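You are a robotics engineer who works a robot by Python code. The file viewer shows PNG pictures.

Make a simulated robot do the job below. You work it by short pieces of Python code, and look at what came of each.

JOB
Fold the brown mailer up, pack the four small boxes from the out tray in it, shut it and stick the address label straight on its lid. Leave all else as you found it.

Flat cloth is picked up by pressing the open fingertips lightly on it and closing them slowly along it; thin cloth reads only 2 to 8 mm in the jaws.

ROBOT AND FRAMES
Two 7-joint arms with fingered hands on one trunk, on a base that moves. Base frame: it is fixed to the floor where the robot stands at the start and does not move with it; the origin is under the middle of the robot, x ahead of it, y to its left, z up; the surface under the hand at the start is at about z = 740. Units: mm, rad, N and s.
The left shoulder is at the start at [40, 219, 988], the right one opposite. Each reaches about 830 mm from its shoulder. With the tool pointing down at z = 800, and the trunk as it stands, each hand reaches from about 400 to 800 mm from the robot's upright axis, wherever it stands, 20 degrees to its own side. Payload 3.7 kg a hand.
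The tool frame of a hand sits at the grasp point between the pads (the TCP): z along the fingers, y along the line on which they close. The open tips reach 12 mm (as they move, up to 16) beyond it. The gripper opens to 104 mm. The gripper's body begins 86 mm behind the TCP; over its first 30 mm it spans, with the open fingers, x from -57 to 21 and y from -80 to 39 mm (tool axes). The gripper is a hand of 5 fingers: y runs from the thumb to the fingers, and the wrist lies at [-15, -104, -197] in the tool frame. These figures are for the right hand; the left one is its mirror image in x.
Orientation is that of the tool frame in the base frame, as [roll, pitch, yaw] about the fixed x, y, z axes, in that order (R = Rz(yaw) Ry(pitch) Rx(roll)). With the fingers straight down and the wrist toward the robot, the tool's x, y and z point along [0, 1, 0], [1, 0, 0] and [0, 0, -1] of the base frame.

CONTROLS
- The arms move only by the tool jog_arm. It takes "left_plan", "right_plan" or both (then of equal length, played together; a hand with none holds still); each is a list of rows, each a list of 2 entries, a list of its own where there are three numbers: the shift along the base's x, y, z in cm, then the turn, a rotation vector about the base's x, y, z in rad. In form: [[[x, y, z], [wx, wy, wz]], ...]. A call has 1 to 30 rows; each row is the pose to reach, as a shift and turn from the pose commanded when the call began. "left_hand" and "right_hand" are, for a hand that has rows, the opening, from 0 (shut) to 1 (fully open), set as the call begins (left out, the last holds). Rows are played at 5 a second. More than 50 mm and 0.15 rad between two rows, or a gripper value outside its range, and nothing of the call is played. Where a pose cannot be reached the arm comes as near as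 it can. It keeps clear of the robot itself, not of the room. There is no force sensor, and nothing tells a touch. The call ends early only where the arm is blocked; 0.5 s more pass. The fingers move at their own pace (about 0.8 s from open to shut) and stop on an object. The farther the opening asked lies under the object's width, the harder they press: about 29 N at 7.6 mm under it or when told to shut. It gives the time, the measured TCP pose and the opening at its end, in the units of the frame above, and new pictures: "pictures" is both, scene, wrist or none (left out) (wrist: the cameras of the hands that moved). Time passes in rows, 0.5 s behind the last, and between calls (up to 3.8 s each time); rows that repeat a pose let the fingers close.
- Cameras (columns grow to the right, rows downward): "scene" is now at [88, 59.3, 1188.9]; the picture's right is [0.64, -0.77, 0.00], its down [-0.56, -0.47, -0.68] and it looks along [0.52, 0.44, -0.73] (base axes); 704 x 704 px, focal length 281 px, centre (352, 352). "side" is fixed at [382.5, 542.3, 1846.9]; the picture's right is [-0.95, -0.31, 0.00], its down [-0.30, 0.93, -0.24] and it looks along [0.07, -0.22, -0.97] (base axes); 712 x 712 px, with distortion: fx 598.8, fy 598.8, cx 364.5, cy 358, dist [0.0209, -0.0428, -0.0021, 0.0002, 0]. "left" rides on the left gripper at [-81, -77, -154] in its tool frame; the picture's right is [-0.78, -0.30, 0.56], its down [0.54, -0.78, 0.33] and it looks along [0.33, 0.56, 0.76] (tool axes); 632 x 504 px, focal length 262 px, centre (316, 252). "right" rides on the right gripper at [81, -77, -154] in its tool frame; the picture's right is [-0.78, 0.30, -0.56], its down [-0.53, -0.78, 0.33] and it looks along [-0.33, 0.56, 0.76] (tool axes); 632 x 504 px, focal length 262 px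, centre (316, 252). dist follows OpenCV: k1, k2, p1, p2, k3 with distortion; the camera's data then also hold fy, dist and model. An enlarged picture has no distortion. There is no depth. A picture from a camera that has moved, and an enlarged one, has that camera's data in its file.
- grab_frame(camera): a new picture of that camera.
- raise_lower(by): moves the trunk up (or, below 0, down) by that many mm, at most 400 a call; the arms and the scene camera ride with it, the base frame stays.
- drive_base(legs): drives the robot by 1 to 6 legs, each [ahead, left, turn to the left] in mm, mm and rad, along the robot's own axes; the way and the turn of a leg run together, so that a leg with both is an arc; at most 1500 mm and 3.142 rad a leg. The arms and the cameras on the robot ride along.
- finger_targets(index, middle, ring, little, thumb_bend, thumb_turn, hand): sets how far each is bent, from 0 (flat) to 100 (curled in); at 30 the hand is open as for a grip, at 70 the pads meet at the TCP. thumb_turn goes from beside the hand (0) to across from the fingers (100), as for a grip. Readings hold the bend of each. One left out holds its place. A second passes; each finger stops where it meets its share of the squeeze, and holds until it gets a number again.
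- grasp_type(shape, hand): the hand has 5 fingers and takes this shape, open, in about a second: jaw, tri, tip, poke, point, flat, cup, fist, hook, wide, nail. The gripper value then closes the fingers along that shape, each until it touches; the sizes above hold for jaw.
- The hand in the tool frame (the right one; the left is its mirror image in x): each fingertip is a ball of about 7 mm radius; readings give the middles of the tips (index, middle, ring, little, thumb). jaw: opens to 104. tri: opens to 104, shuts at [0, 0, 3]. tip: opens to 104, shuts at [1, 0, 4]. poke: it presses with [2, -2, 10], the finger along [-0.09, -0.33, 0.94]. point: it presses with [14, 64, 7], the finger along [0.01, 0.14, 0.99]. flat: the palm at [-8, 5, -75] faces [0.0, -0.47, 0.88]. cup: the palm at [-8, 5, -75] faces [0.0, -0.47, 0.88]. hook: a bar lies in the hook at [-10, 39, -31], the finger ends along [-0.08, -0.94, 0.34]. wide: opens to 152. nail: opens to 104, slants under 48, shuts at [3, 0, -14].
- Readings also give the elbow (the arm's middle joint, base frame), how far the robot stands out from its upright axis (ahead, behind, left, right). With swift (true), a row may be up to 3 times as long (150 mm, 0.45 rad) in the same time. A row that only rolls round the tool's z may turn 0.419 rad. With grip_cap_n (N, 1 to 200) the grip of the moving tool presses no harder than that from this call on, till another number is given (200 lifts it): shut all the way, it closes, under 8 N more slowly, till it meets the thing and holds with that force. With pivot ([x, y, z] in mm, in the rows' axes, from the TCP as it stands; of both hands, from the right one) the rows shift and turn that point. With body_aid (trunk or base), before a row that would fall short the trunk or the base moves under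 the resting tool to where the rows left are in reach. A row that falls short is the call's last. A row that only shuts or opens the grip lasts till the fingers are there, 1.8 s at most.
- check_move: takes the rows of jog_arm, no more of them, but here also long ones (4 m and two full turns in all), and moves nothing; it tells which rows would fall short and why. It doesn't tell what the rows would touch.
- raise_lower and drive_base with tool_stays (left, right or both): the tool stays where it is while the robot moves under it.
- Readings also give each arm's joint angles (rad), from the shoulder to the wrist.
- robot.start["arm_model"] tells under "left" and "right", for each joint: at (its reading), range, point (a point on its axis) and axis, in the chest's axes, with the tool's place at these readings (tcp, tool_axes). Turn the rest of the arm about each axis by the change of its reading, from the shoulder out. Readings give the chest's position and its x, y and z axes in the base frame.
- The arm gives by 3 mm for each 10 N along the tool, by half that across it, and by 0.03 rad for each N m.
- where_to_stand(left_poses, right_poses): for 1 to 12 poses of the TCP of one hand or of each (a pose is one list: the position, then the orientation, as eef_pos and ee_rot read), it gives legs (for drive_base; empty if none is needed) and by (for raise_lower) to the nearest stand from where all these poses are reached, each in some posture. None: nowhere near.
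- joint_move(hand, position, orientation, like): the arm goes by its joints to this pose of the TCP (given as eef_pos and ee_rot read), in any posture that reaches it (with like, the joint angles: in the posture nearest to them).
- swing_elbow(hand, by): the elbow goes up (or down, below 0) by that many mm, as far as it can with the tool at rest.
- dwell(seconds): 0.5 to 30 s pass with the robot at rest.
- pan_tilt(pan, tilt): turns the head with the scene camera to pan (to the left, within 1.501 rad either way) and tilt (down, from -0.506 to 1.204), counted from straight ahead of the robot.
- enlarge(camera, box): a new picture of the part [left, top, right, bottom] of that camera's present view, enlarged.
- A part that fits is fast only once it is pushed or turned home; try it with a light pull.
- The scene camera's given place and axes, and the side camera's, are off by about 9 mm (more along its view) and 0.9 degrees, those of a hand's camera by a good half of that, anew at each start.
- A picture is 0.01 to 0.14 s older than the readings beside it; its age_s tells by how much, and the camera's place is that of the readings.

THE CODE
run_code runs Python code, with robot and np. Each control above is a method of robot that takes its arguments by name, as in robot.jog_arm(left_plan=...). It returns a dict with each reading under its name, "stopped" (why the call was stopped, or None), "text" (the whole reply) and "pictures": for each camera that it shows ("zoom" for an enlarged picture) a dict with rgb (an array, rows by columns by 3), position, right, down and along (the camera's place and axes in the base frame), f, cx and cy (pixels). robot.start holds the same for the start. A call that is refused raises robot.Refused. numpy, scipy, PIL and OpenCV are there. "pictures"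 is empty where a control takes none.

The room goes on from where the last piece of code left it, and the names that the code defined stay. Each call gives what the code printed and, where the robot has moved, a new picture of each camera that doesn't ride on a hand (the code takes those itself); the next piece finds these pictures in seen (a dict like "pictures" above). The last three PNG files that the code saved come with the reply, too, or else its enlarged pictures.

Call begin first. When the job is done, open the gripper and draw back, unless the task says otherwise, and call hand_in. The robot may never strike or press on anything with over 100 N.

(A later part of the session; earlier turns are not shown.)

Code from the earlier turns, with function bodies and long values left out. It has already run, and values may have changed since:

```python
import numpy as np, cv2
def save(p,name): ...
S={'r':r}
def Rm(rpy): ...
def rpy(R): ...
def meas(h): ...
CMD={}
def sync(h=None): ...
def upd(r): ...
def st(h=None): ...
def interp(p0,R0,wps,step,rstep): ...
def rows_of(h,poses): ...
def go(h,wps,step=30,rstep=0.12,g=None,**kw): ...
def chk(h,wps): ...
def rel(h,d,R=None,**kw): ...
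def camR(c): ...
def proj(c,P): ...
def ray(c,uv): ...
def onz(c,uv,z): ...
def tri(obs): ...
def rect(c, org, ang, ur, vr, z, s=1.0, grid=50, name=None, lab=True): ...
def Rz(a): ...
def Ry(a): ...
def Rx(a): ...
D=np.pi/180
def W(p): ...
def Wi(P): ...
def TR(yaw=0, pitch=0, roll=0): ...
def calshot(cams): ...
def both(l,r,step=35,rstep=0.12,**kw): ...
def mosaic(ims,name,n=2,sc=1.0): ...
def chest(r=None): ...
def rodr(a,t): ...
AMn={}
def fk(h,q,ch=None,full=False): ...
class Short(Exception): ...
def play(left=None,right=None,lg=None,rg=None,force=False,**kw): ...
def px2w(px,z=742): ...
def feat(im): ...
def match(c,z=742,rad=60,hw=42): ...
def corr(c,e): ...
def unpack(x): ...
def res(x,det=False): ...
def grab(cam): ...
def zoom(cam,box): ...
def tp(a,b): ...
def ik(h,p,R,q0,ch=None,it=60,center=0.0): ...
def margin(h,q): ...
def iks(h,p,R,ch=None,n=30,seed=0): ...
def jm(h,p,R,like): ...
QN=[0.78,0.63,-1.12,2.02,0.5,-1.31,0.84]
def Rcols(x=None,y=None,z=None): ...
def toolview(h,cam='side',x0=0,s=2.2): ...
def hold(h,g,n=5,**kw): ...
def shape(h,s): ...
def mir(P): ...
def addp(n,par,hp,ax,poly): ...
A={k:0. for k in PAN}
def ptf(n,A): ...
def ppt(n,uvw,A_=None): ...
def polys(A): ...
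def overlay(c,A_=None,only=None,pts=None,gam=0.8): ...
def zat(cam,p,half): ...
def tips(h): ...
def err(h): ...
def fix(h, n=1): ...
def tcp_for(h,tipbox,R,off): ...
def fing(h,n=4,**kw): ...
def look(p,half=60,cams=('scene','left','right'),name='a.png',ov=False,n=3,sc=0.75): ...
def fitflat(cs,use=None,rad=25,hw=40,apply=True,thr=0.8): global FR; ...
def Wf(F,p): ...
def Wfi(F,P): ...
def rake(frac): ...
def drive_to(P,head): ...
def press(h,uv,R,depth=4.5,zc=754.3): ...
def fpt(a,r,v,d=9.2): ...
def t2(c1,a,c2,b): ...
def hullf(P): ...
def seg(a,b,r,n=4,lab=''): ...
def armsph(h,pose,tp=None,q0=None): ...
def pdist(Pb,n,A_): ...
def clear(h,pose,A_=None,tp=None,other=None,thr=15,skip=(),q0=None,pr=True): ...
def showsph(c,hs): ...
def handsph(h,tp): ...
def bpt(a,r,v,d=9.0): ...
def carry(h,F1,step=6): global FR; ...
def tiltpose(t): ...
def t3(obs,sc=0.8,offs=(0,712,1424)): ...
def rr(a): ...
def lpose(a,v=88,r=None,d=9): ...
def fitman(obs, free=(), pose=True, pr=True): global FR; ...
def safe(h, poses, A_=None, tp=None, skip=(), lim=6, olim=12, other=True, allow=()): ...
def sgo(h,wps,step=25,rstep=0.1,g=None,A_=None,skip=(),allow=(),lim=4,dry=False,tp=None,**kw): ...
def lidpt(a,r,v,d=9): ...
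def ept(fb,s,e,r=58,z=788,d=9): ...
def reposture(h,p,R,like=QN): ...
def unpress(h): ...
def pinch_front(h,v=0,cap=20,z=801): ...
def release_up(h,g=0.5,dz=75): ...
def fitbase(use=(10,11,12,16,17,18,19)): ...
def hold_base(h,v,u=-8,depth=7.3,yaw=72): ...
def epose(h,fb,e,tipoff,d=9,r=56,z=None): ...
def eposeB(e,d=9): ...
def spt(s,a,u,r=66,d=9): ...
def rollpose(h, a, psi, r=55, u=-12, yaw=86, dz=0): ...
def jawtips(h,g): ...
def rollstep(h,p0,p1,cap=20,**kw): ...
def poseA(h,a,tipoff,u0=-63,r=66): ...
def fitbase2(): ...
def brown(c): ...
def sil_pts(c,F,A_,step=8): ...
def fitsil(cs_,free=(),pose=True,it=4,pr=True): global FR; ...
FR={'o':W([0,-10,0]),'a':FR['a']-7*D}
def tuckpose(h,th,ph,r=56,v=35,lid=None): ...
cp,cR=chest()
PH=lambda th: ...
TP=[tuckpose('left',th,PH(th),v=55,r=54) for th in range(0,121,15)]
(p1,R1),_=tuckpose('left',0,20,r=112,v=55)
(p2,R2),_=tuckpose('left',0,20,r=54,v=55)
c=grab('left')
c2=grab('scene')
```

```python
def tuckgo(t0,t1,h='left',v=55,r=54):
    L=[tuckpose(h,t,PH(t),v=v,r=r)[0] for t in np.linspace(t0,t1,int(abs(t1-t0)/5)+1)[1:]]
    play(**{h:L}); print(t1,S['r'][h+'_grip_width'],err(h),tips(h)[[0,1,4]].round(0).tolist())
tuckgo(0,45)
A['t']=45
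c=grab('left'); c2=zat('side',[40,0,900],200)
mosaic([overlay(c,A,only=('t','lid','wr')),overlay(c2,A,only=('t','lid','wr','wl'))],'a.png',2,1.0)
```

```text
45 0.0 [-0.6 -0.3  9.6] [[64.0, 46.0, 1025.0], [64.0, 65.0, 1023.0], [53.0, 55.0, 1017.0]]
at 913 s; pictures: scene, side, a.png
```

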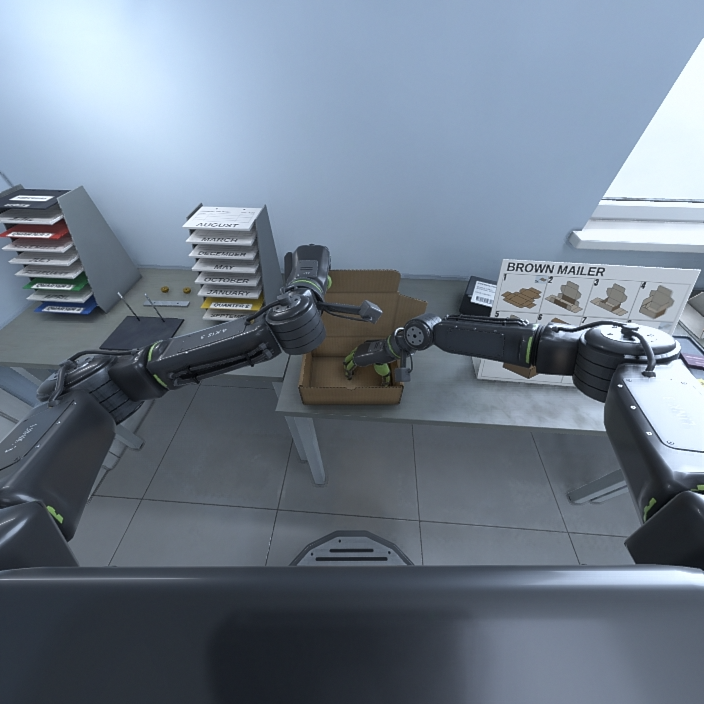

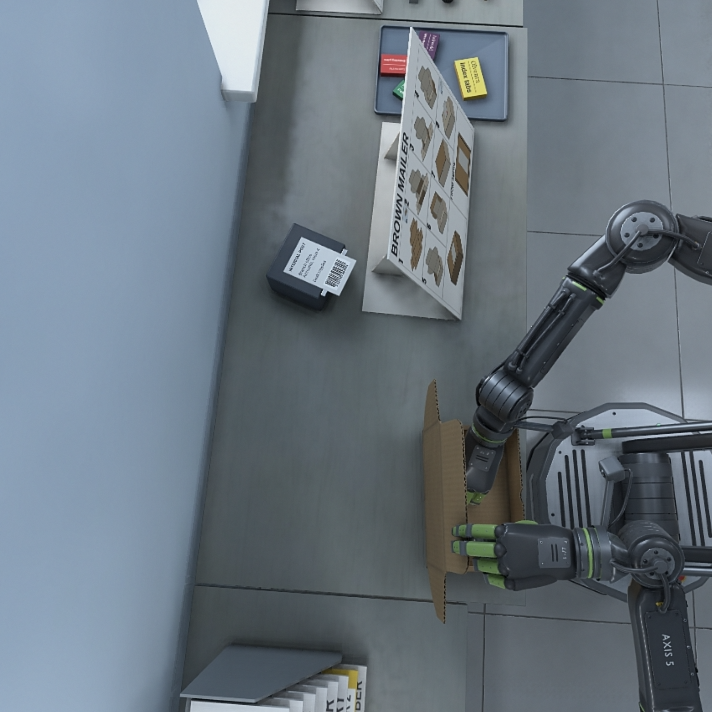

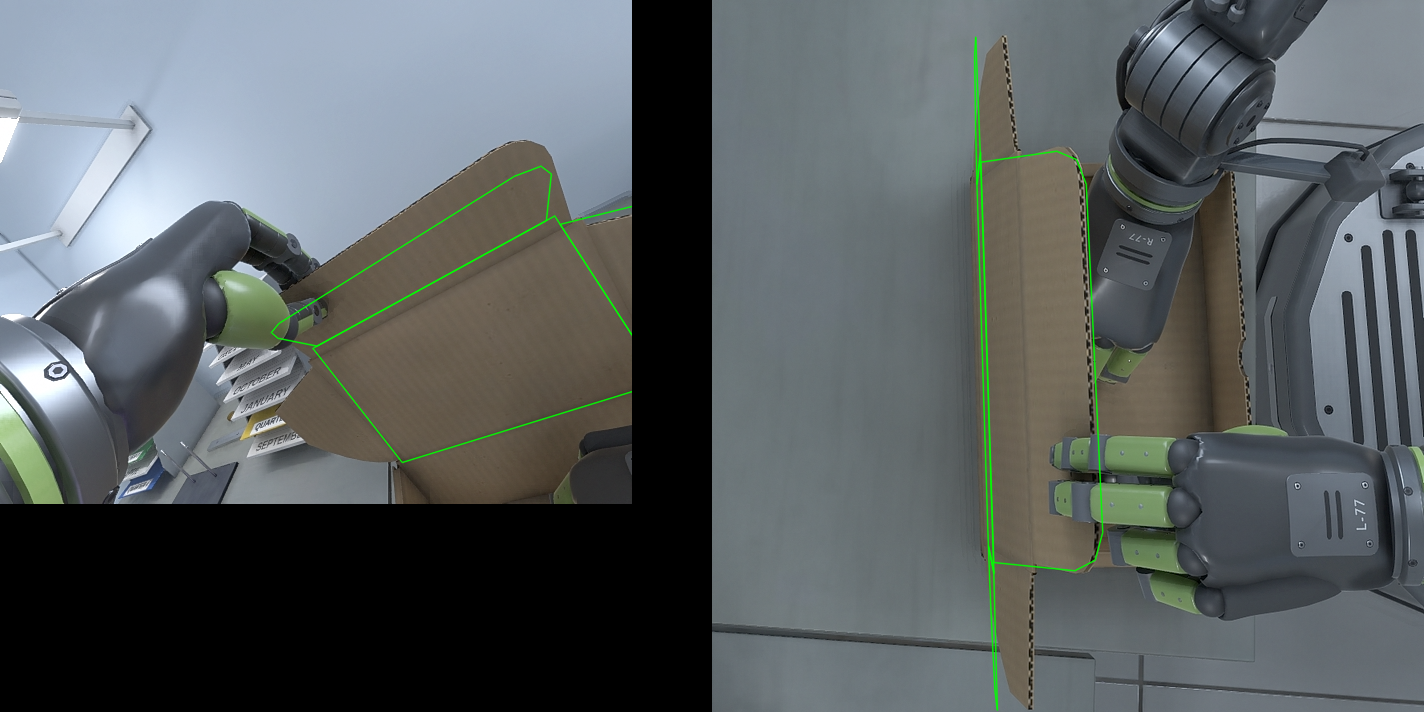

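```python
A.update(t=15,lid=7)
fitsil([c,c2],free=('lid','t'),pose=False)
print(err('left'), np.round(S['r']['left_fingertips']).tolist())
tuckgo(45,60)
c=grab('left'); c2=zat('side',[40,0,900],200)
A.update(t=35,lid=7); fitsil([c,c2],free=('lid','t'),pose=False)
mosaic([overlay(c,A,only=('t','lid','wr')),overlay(c2,A,only=('t','lid','wr','wl'))],'a.png',2,1.0)
```

```text
moved [0. 0.] 0.0 {'lid': 6.2, 't': 13.1} med res 0.5 inl 0.73 TAB [104.   20.9] 4.1
[-0.6 -0.3  9.6] [[-8.0, 8.0, 4.0], [10.0, 7.0, 5.0], [25.0, -4.0, -65.0], [36.0, -5.0, -72.0], [0.0, -5.0, 2.0]]
60 0.0 [-1.4  0.3 12.1] [[29.0, 47.0, 1012.0], [30.0, 64.0, 1011.0], [20.0, 56.0, 1003.0]]
moved [0. 0.] 0.0 {'lid': 12.6, 't': 30.7} med res 0.7 inl 0.63 TAB [104.   20.9] 4.1
at 914 s; pictures: scene, side, a.png
```

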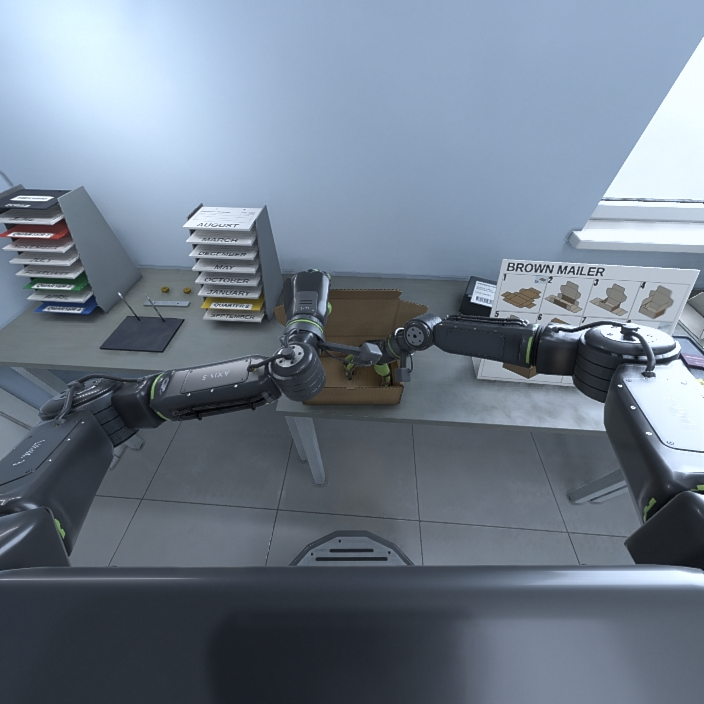

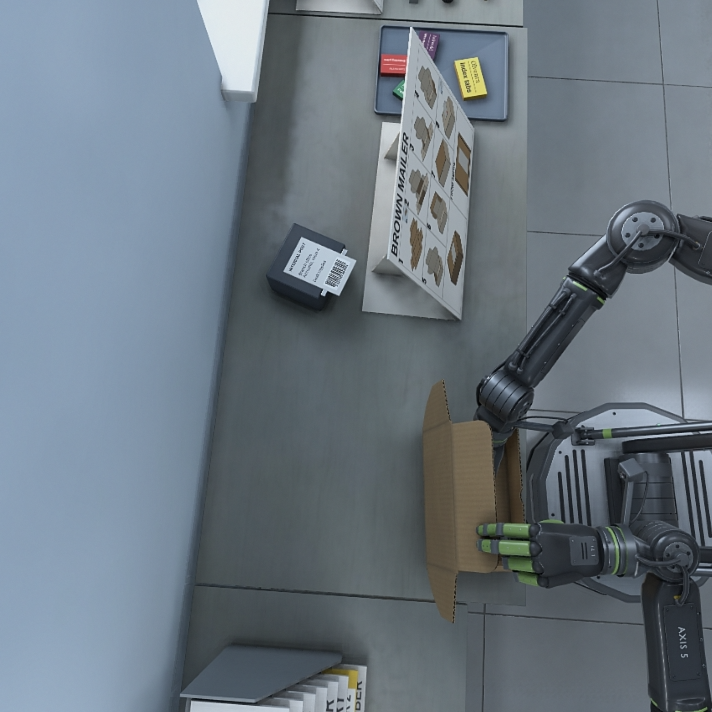

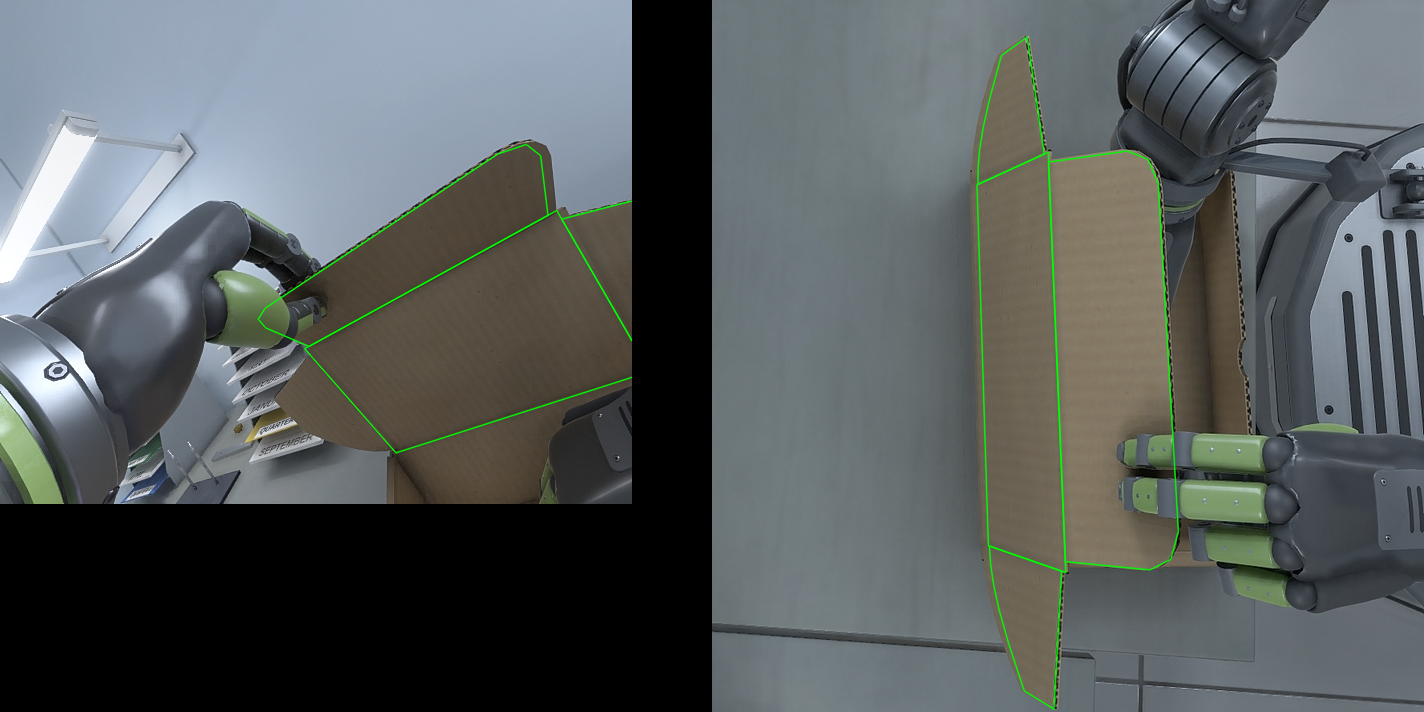

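```python
def tuckgo(t0,t1,l0,l1,h='left',v=55,r=54):
    n=int(abs(t1-t0)/5)+1
    L=[tuckpose(h,t,PH(t),v=v,r=r,lid=l)[0] for t,l in zip(np.linspace(t0,t1,n)[1:],np.linspace(l0,l1,n)[1:])]
    play(**{h:L}); print(t1,S['r'][h+'_grip_width'],err(h),tips(h)[[0,1,4]].round(0).tolist())
tuckgo(60,85,6.2,0)
c=grab('left'); c2=zat('side',[40,0,900],200)
A.update(t=65,lid=5); fitsil([c,c2],free=('lid','t'),pose=False)
mosaic([overlay(c,A,only=('t','lid','wr')),overlay(c2,A,only=('t','lid','wr','wl'))],'a.png',2,1.0)
```

```text
85 0.0 [0.2 0.5 6.8] [[38.0, 47.0, 989.0], [40.0, 64.0, 988.0], [33.0, 55.0, 977.0]]
moved [0. 0.] 0.0 {'lid': 1.6, 't': 77.8} med res 0.6 inl 0.71 TAB [104.   20.9] 4.1
at 916 s; pictures: scene, side, a.png
```

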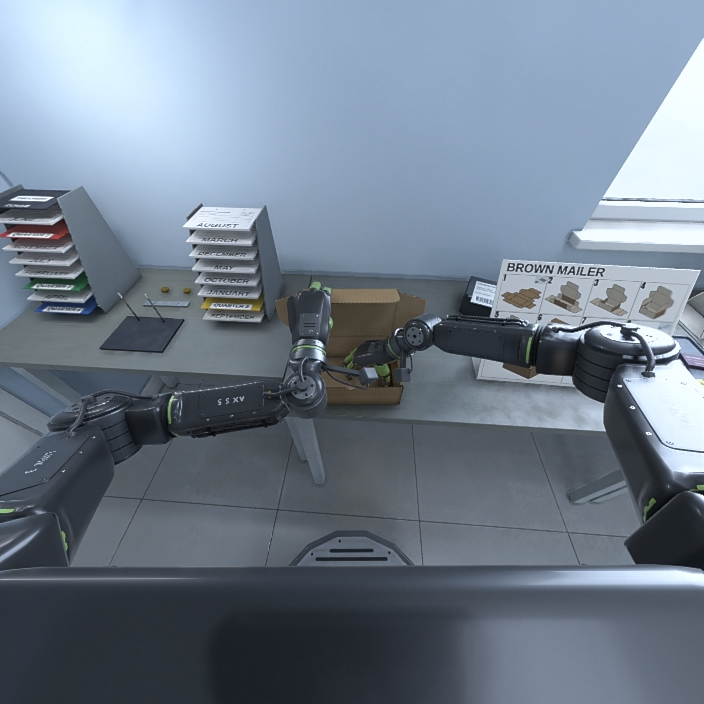

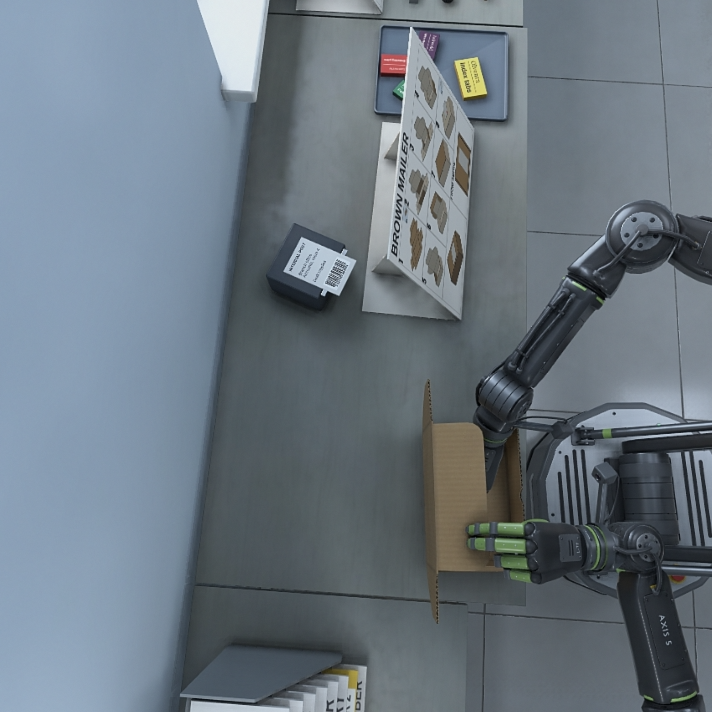

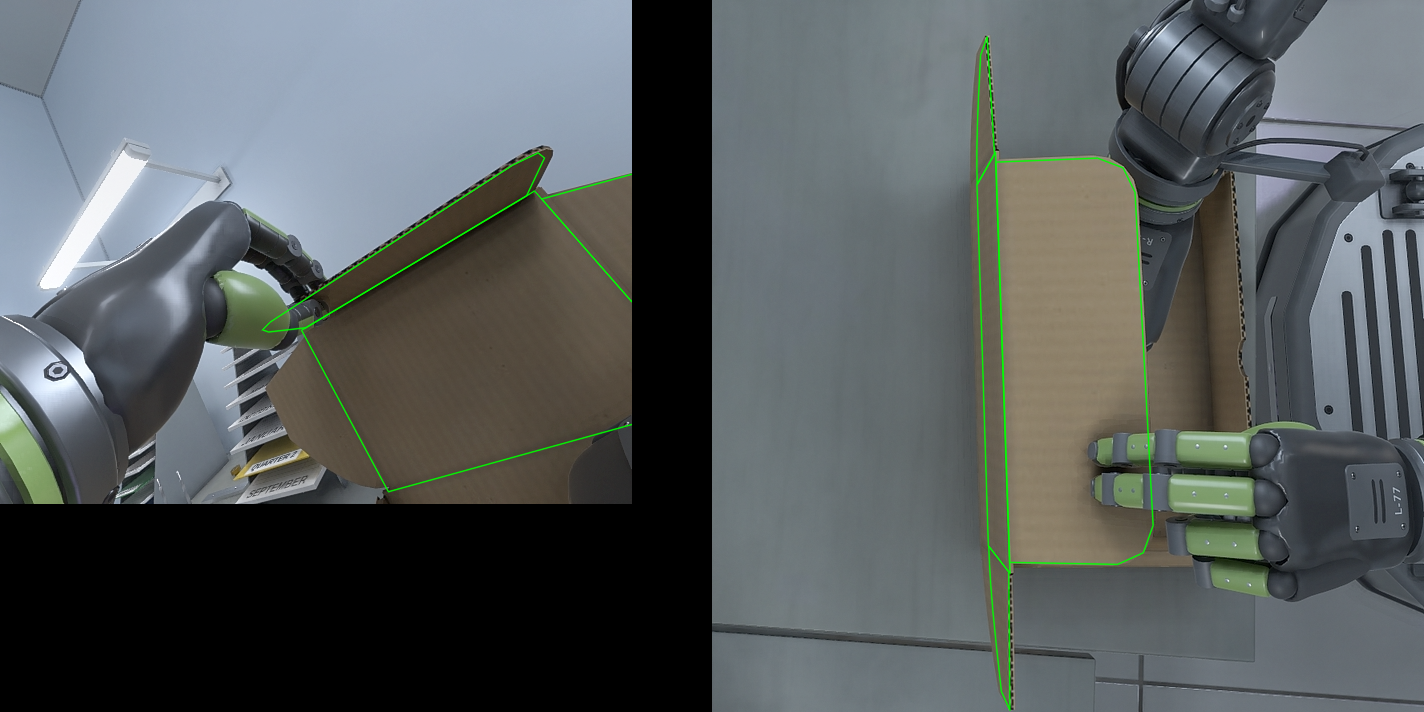

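```python
tuckgo(85,105,0,0); tuckgo(105,122,0,0)
c=grab('left'); c2=zat('side',[40,0,900],200); c3=zat('scene',[40,0,900],200)
A.update(t=115,lid=0); fitsil([c,c2],free=('lid','t'),pose=False)
mosaic([overlay(c,A,only=('t','lid','wr')),overlay(c2,A,only=('t','lid','wr','wl'))],'a.png',2,1.0)
```

```text
105 0.0 [-1.3 -0.2  7.2] [[36.0, 46.0, 970.0], [37.0, 66.0, 970.0], [33.0, 56.0, 958.0]]
122 0.0 [-1.   1.6 12.3] [[43.0, 49.0, 963.0], [43.0, 66.0, 963.0], [40.0, 57.0, 948.0]]
moved [0. 0.] 0.0 {'lid': -0.5, 't': 124.8} med res 0.9 inl 0.58 TAB [104.   20.9] 4.1
at 919 s; pictures: scene, side, a.png
```

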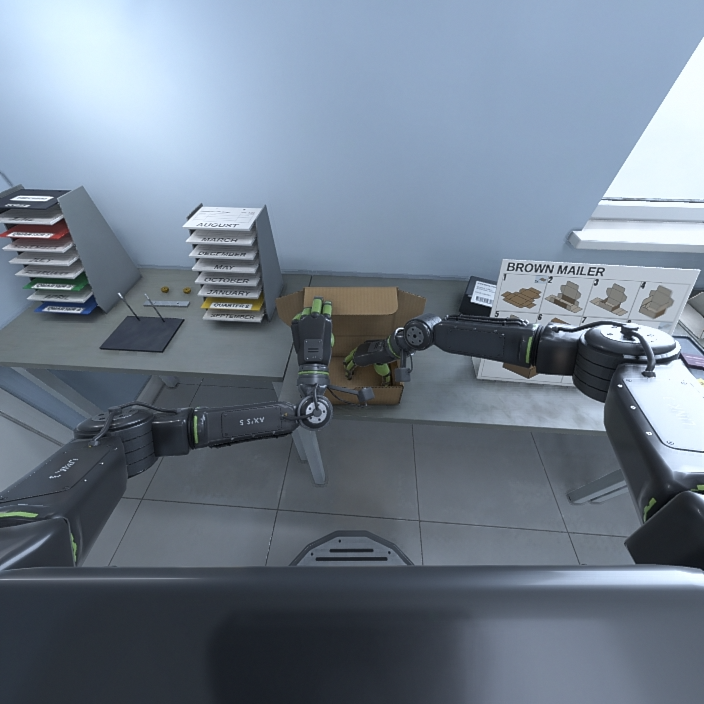

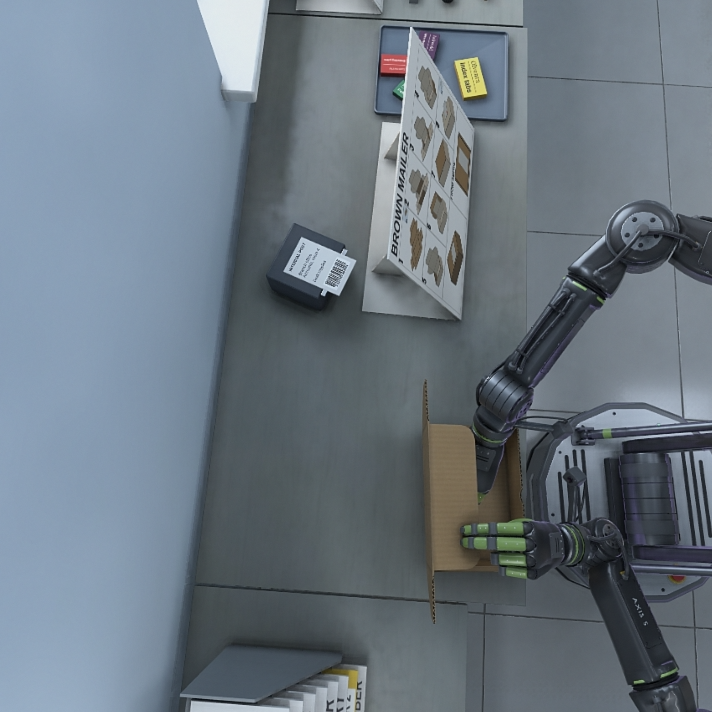

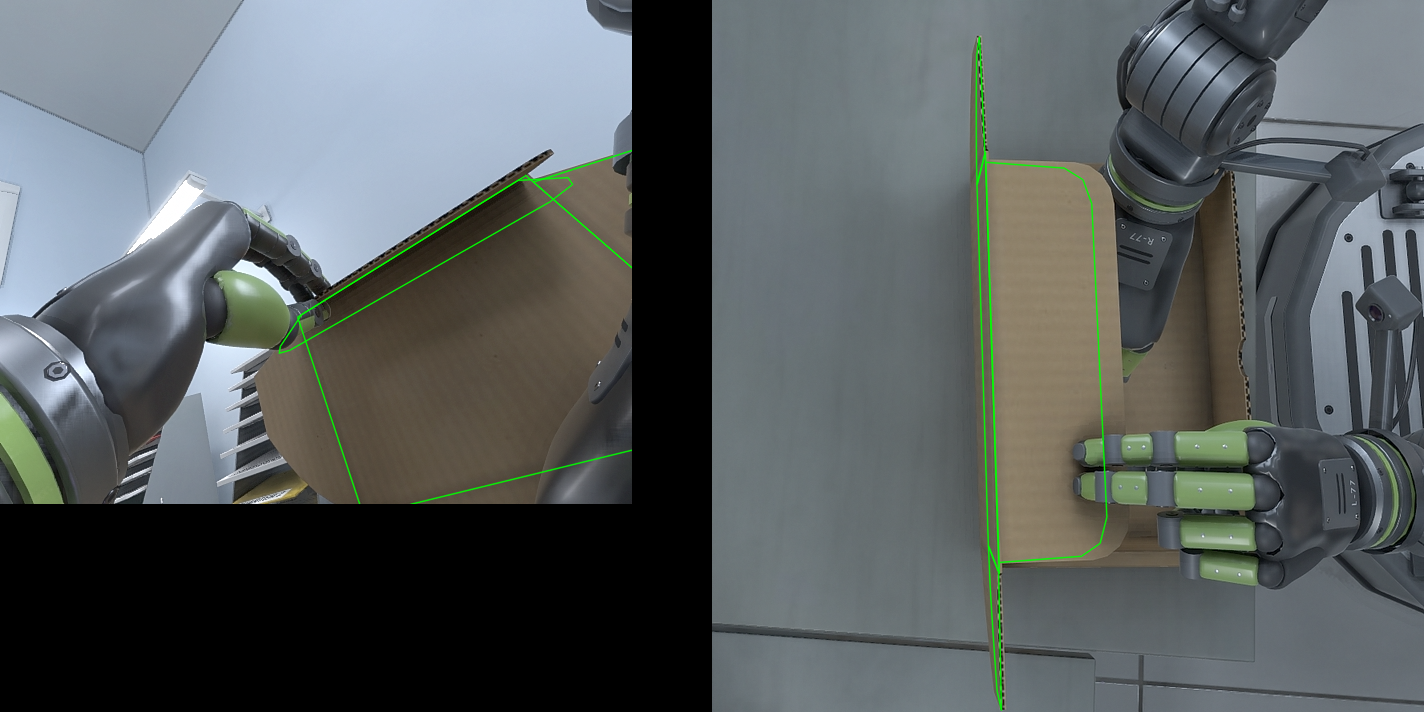

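```python
A.update(t=108,lid=-0.5)
ps,Ak=tuckpose('left',131,PH(131),v=55,r=54,lid=0)
print(safe('left',[ps],Ak,skip=('t',)))
tuckgo(122,132,0,0)
tuckgo(132,82,0,0)
hold('left',0.4,n=5)
c=grab('left'); c2=zat('side',[40,0,900],200)
A.update(t=75,lid=0); fitsil([c,c2],free=('lid','t'),pose=False)
mosaic([overlay(c,A,only=('t','lid','wr')),overlay(c2,A,only=('t','lid','wr','wl'))],'a.png',2,1.0)
```

```text
([], '')
132 0.0 [-1.1  0.4 13.9] [[48.0, 47.0, 957.0], [49.0, 64.0, 957.0], [45.0, 56.0, 942.0]]
82 0.0 [-0.3  0.9  1.4] [[39.0, 48.0, 986.0], [39.0, 65.0, 986.0], [33.0, 57.0, 975.0]]
moved [0. 0.] 0.0 {'lid': -0.7, 't': 78.9} med res 0.6 inl 0.65 TAB [104.   20.9] 4.1
at 924 s; pictures: scene, side, a.png
```

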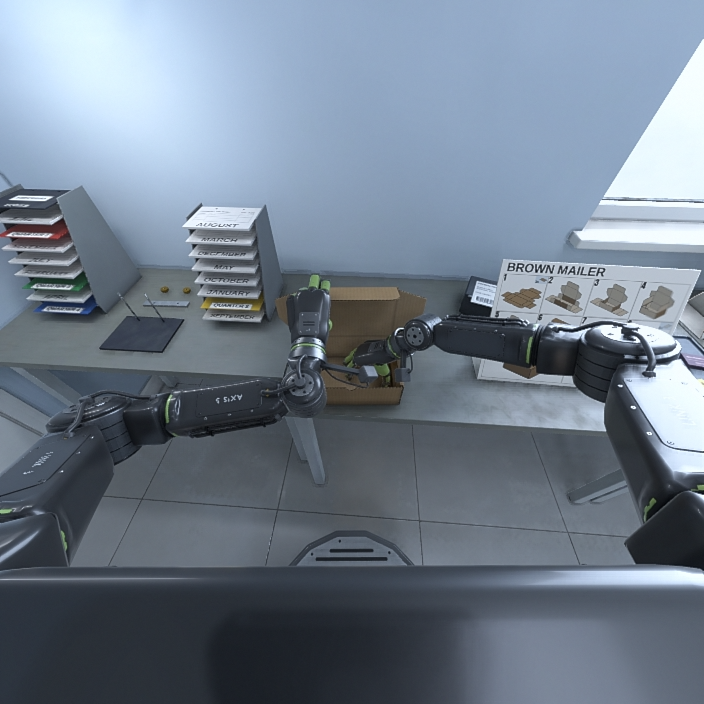

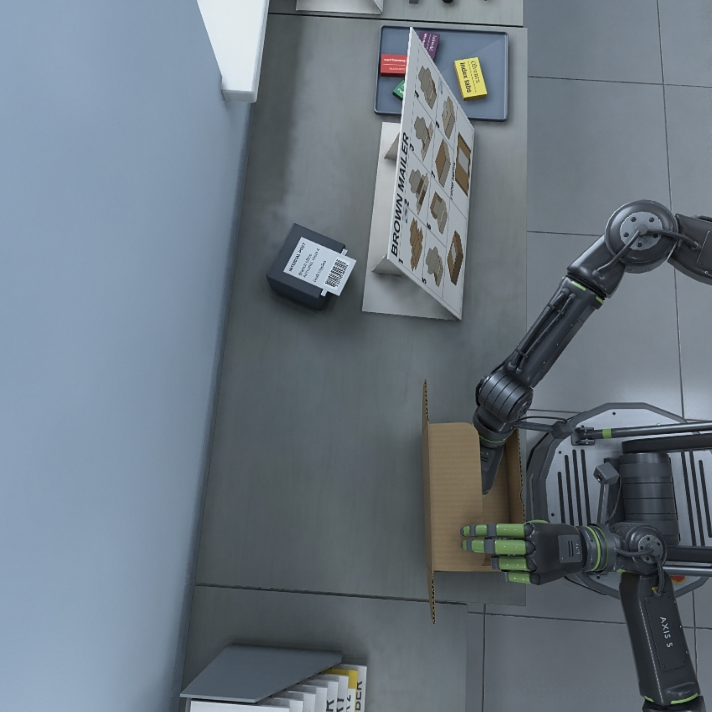

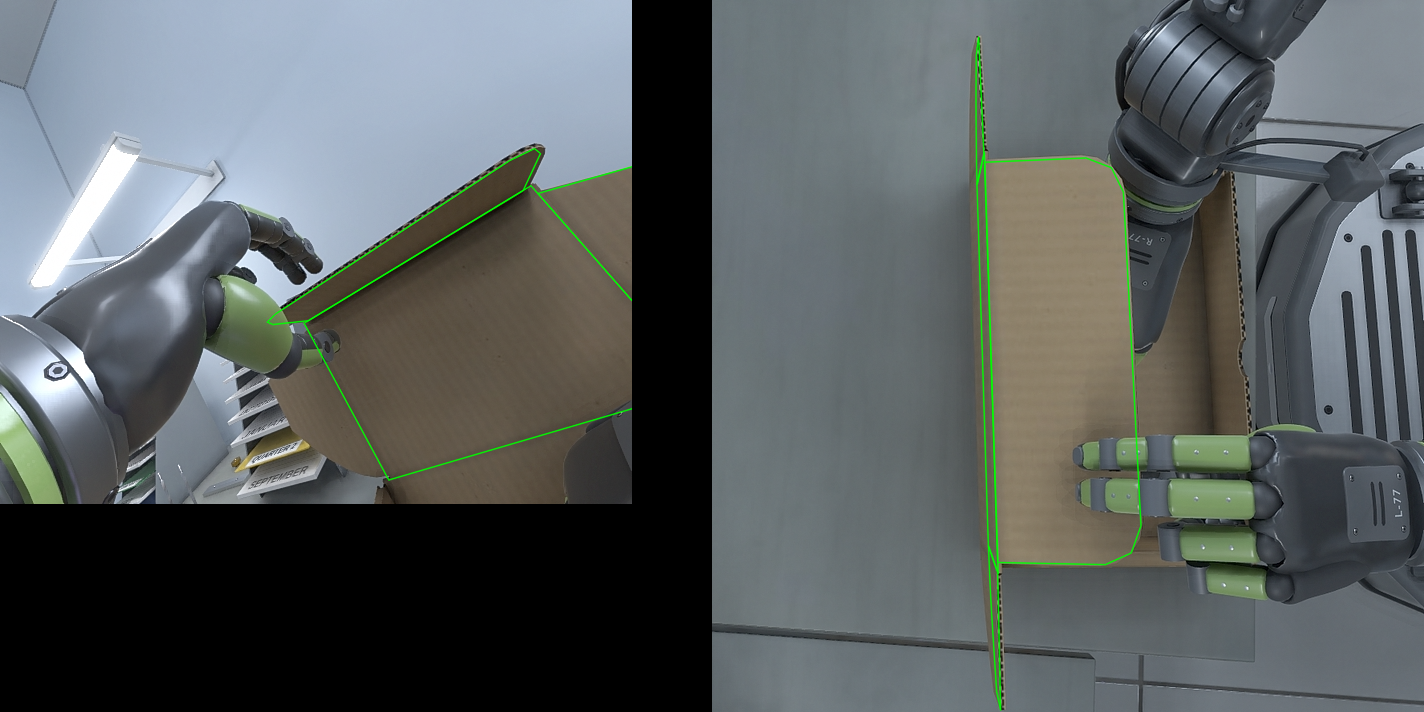

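```python
A.update(t=78,lid=-0.7)
sgo('left',[(W(Wi(CMD['left'][0])+[-75,10,10]),None)],step=20,allow=('t',))
hold('left',0.5,n=3)
print(np.round(S['r']['left_fingertips']).tolist())
def Rside(h,yaw,tilt=0):
    s=1 if h=='left' else -1; a=yaw*D
    z=np.array([np.sin(a),-s*np.cos(a),0]); y=np.array([np.cos(a),s*np.sin(a),0]); x=np.cross(y,z)
    R=np.c_[x,y,z]; R=rodr(y,-s*tilt*D*-1)@R if tilt else R
    return Rz(FR['a'])@R
def wingpose(h,th,r=52,hh=62,w=-9,lid=None,yaw=None):
    s=1 if h=='left' else -1; k='wl' if s>0 else 'wr'; Ak=dict(A,**{k:th})
    if lid is not None: Ak['lid']=lid
    tip=ppt(k,[155.2+hh,s*(107+r),w],Ak)
    R=Rside(h,np.interp(th,[0,135],[10,38]) if yaw is None else yaw)
    return tcp_for(h,tip,R,[s*10,33,3.5]),Ak
WP=[wingpose('left',0,r=105,w=-16),wingpose('left',0,w=-16)]+[wingpose('left',t) for t in range(0,145,12)]
for ps,Ak in WP: print(Ak['wl'],Wi(ps[0]).round(0),safe('left',[ps],Ak)[1])
print(chk('left',[(W([-60,200,930]),Rside('left',30))]+[w[0] for w in WP]))
```

```text
[[-9.0, 33.0, 4.0], [9.0, 33.0, 4.0], [25.0, -7.0, -55.0], [36.0, -8.0, -62.0], [-0.0, -34.0, 3.0]]
0 [ 68. 210. 891.] 
0 [ 68. 157. 891.] wl-tip0 6@0
0 [ 61. 157. 891.] wl-tip0 -1@0
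12 [ 50. 156. 892.] wl-tip0 -1@0
24 [ 40. 153. 893.] wl-tip0 -1@0
36 [ 30. 148. 894.] wl-tip0 -1@0
48 [ 21. 141. 894.] wl-tip0 -1@0
60 [ 13. 131. 895.] wl-tip0 -1@0
72 [  7. 121. 895.] wl-tip0 -0@0
84 [  4. 109. 896.] wl-tip1 -0@0
96 [  3.  97. 896.] wl-tip1 -0@0
108 [  4.  85. 896.] wl-tip1 -0@0
120 [  7.  73. 895.] wl-tip1 -0@0
132 [ 12.  62. 895.] wl-tip1 -0@0; sl-palm 16@0; rl-palm 16@0; f-palm 17@0; il-palm 19@0; efl-palm 19@0
144 [ 19.  53. 895.] wl-tip1 -0@0; sl-palm 12@0; rl-palm 13@0; f-palm 13@0; il-palm 13@0; efl-palm 15@0
every row is in reach
left fingertips at the last pose, as now bent (base frame): [[237.0, 555.0, 904.0], [237.0, 555.0, 887.0], [166.0, 555.0, 871.0], [159.0, 558.0, 860.0], [199.0, 500.0, 896.0]]
at 926 s; pictures: scene, side
```

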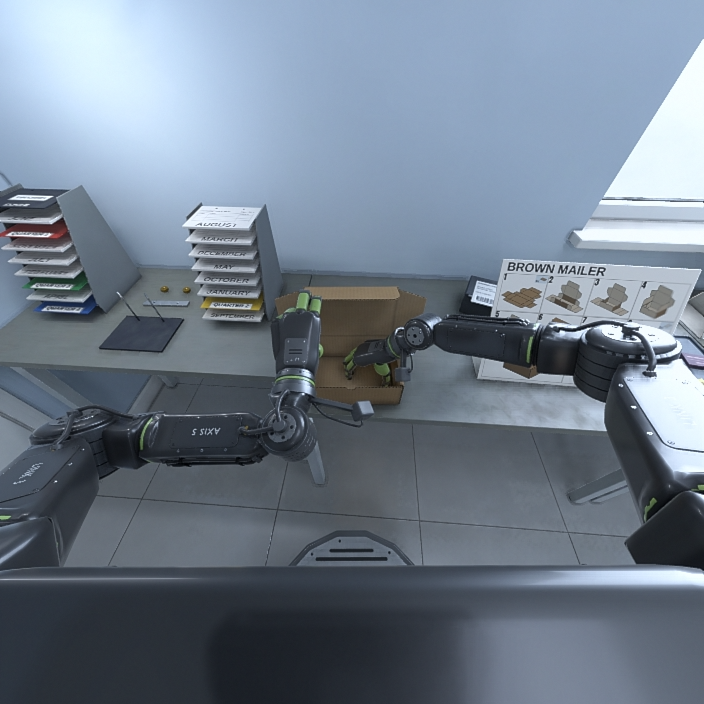

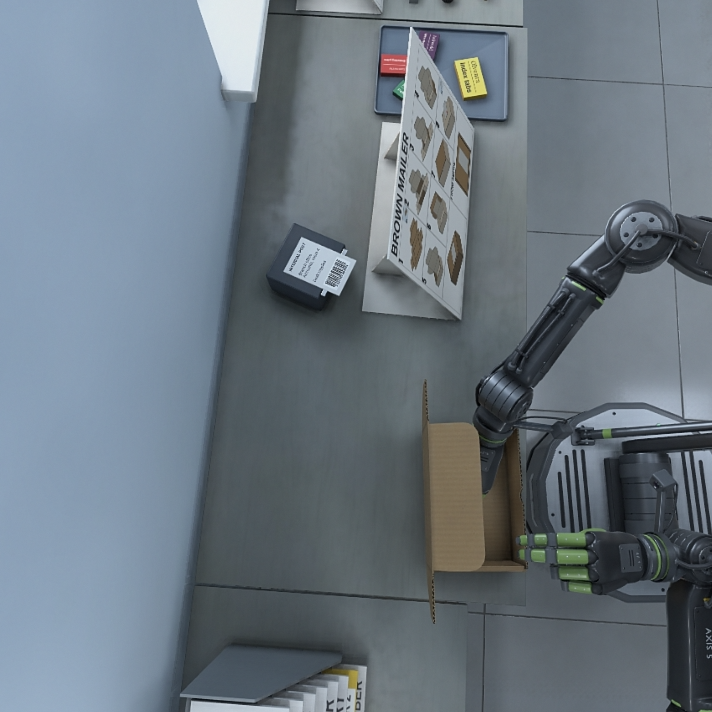

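```python
sgo('left',[(W([-60,200,940]),Rside('left',40)),(W([20,230,905]),Rside('left',15)),wingpose('left',0,r=105,w=-16,hh=68)[0]]); fix('left')
sgo('left',[wingpose('left',0,w=-16,hh=68)[0]],step=15); fix('left')
def winggo(h,t0,t1,l0,l1,**kw):
    n=int(abs(t1-t0)/6)+1
    L=[wingpose(h,t,lid=l,hh=68,**kw)[0] for t,l in zip(np.linspace(t0,t1,n),np.linspace(l0,l1,n))]
    play(**{h:L}); print(t1,err(h),tips(h)[[0,1]].round(0).tolist())
winggo('left',0,48,-0.7,4)
c=grab('left'); c2=zat('side',[40,40,900],200)
A.update(wl=35,lid=6); fitsil([c2],free=('lid','wl'),pose=True)
mosaic([overlay(c,A,only=('t','lid','wl')),overlay(c2,A,only=('t','lid','wr','wl','f'))],'a.png',2,1.0)
```

```text
48 [-0.6  0.8  1.3] [[47.0, 149.0, 907.0], [49.0, 150.0, 890.0]]
moved [-0.8  0.1] 0.2 {'lid': 2.3, 'wl': 36.4} med res 0.5 inl 0.68 TAB [103.2  20.9] 4.3
at 937 s; pictures: scene, side, a.png
```

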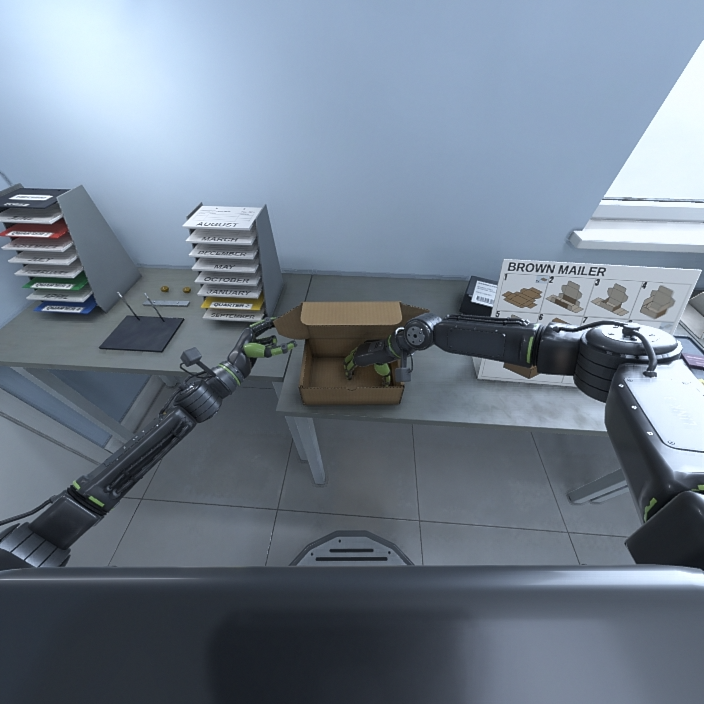

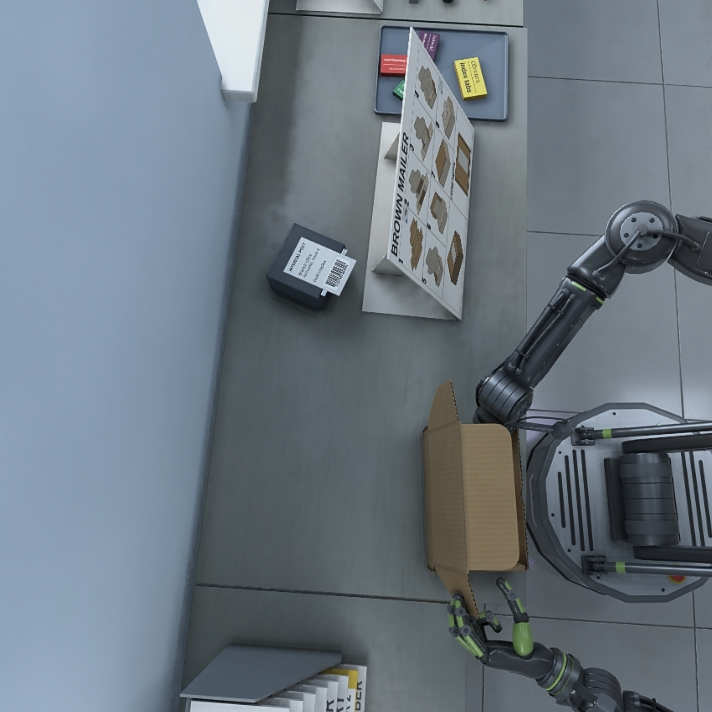

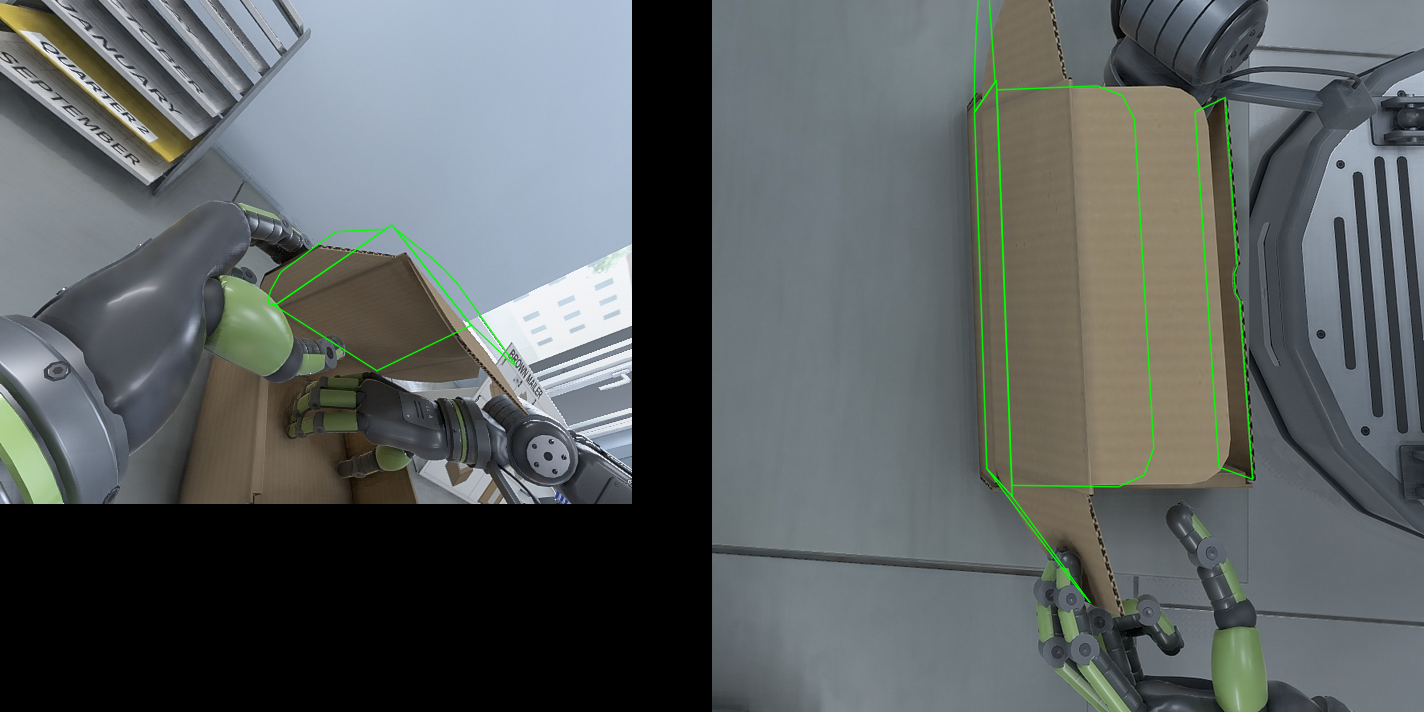

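```python
A.update(wl=25,lid=17); fitsil([c,c2],free=('lid','wl','t'),pose=False)
c3=zat('scene',[40,40,900],200)
mosaic([overlay(c,A,only=('t','lid','wl')),overlay(c2,A,only=('t','lid','wr','wl','f')),overlay(c3,A,only=('t','lid','wr','wl','f'))],'a.png',3,0.8)
print(safe('right',[CMD['right']],skip=('base',)))
```

```text
moved [0. 0.] 0.0 {'lid': 17.3, 'wl': 24.6, 't': 73.6} med res 0.7 inl 0.68 TAB [103.2  20.9] 4.3
(['table', 't'], 'table-tip4 -4@0; t-wrist 5@0; ir-th 9@0; efr-th 12@0; rr-th 15@0; sr-th 15@0')
at 937 s; pictures: a.png
```

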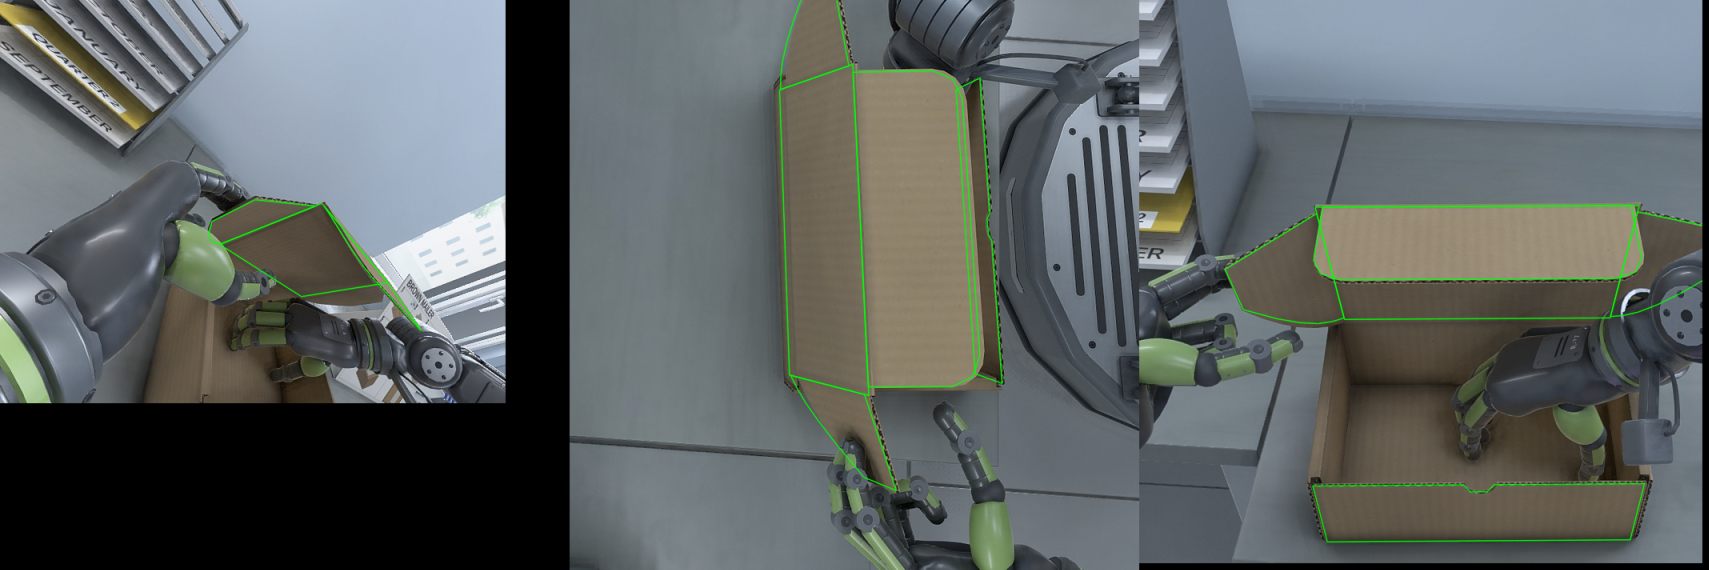

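```python
winggo('left',48,12,4,0)
c=grab('left'); c2=zat('side',[40,40,900],200); c3=zat('scene',[40,40,900],200)
A.update(wl=12,lid=12); fitsil([c,c2,c3],free=('lid','wl','t'),pose=False)
mosaic([overlay(c,A,only=('t','lid','wl')),overlay(c2,A,only=('t','lid','wr','wl','f')),overlay(c3,A,only=('t','lid','wr','wl','f'))],'a.png',3,0.8)
WY=lambda th: np.interp(th,[0,30,60,90,120,150],[10,20,40,62,82,95])
def wpinch(h,th,lid,r=53,hh=82,yaw=None):
    s=1 if h=='left' else -1; k='wl' if s>0 else 'wr'; Ak=dict(A,**{k:th,'lid':lid})
    tip=ppt(k,[155.2+hh,s*(107+r),0],Ak)
    return tcp_for(h,tip,Rside(h,WY(th) if yaw is None else yaw),[0,0,3.5]),Ak
TRIC={'left':[[-8,8,4],[10,7,4],[25,-4,-65],[36,-5,-72],[0,-7,2]],'right':[[8,8,4],[-10,7,4],[-25,-4,-65],[-36,-5,-72],[0,-7,2]]}
for th in range(15,151,15):
    ps,Ak=wpinch('left',th,0); print(th,safe('left',[ps],Ak,tp=TRIC['left'],skip=('wl',))[1], round(margin('left',ik('left',*ps,S['r']['left_joint angles'],center=0.3)[0]),2))
```

```text
12 [-0.1 -1.1  1.2] [[83.0, 158.0, 908.0], [83.0, 159.0, 891.0]]
moved [0. 0.] 0.0 {'lid': 9.1, 'wl': 7.6, 't': 73.3} med res 0.7 inl 0.66 TAB [103.2  20.9] 4.3
15  1.08
30  0.95
45  0.79
60  0.61
75  0.34
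90  0.23
105  0.2
120  0.11
135 other-wrist/cam 9@0 0.05
150 other-wrist/cam -25@0; lid-tip1 17@0 0.03
at 939 s; pictures: scene, side, a.png
```

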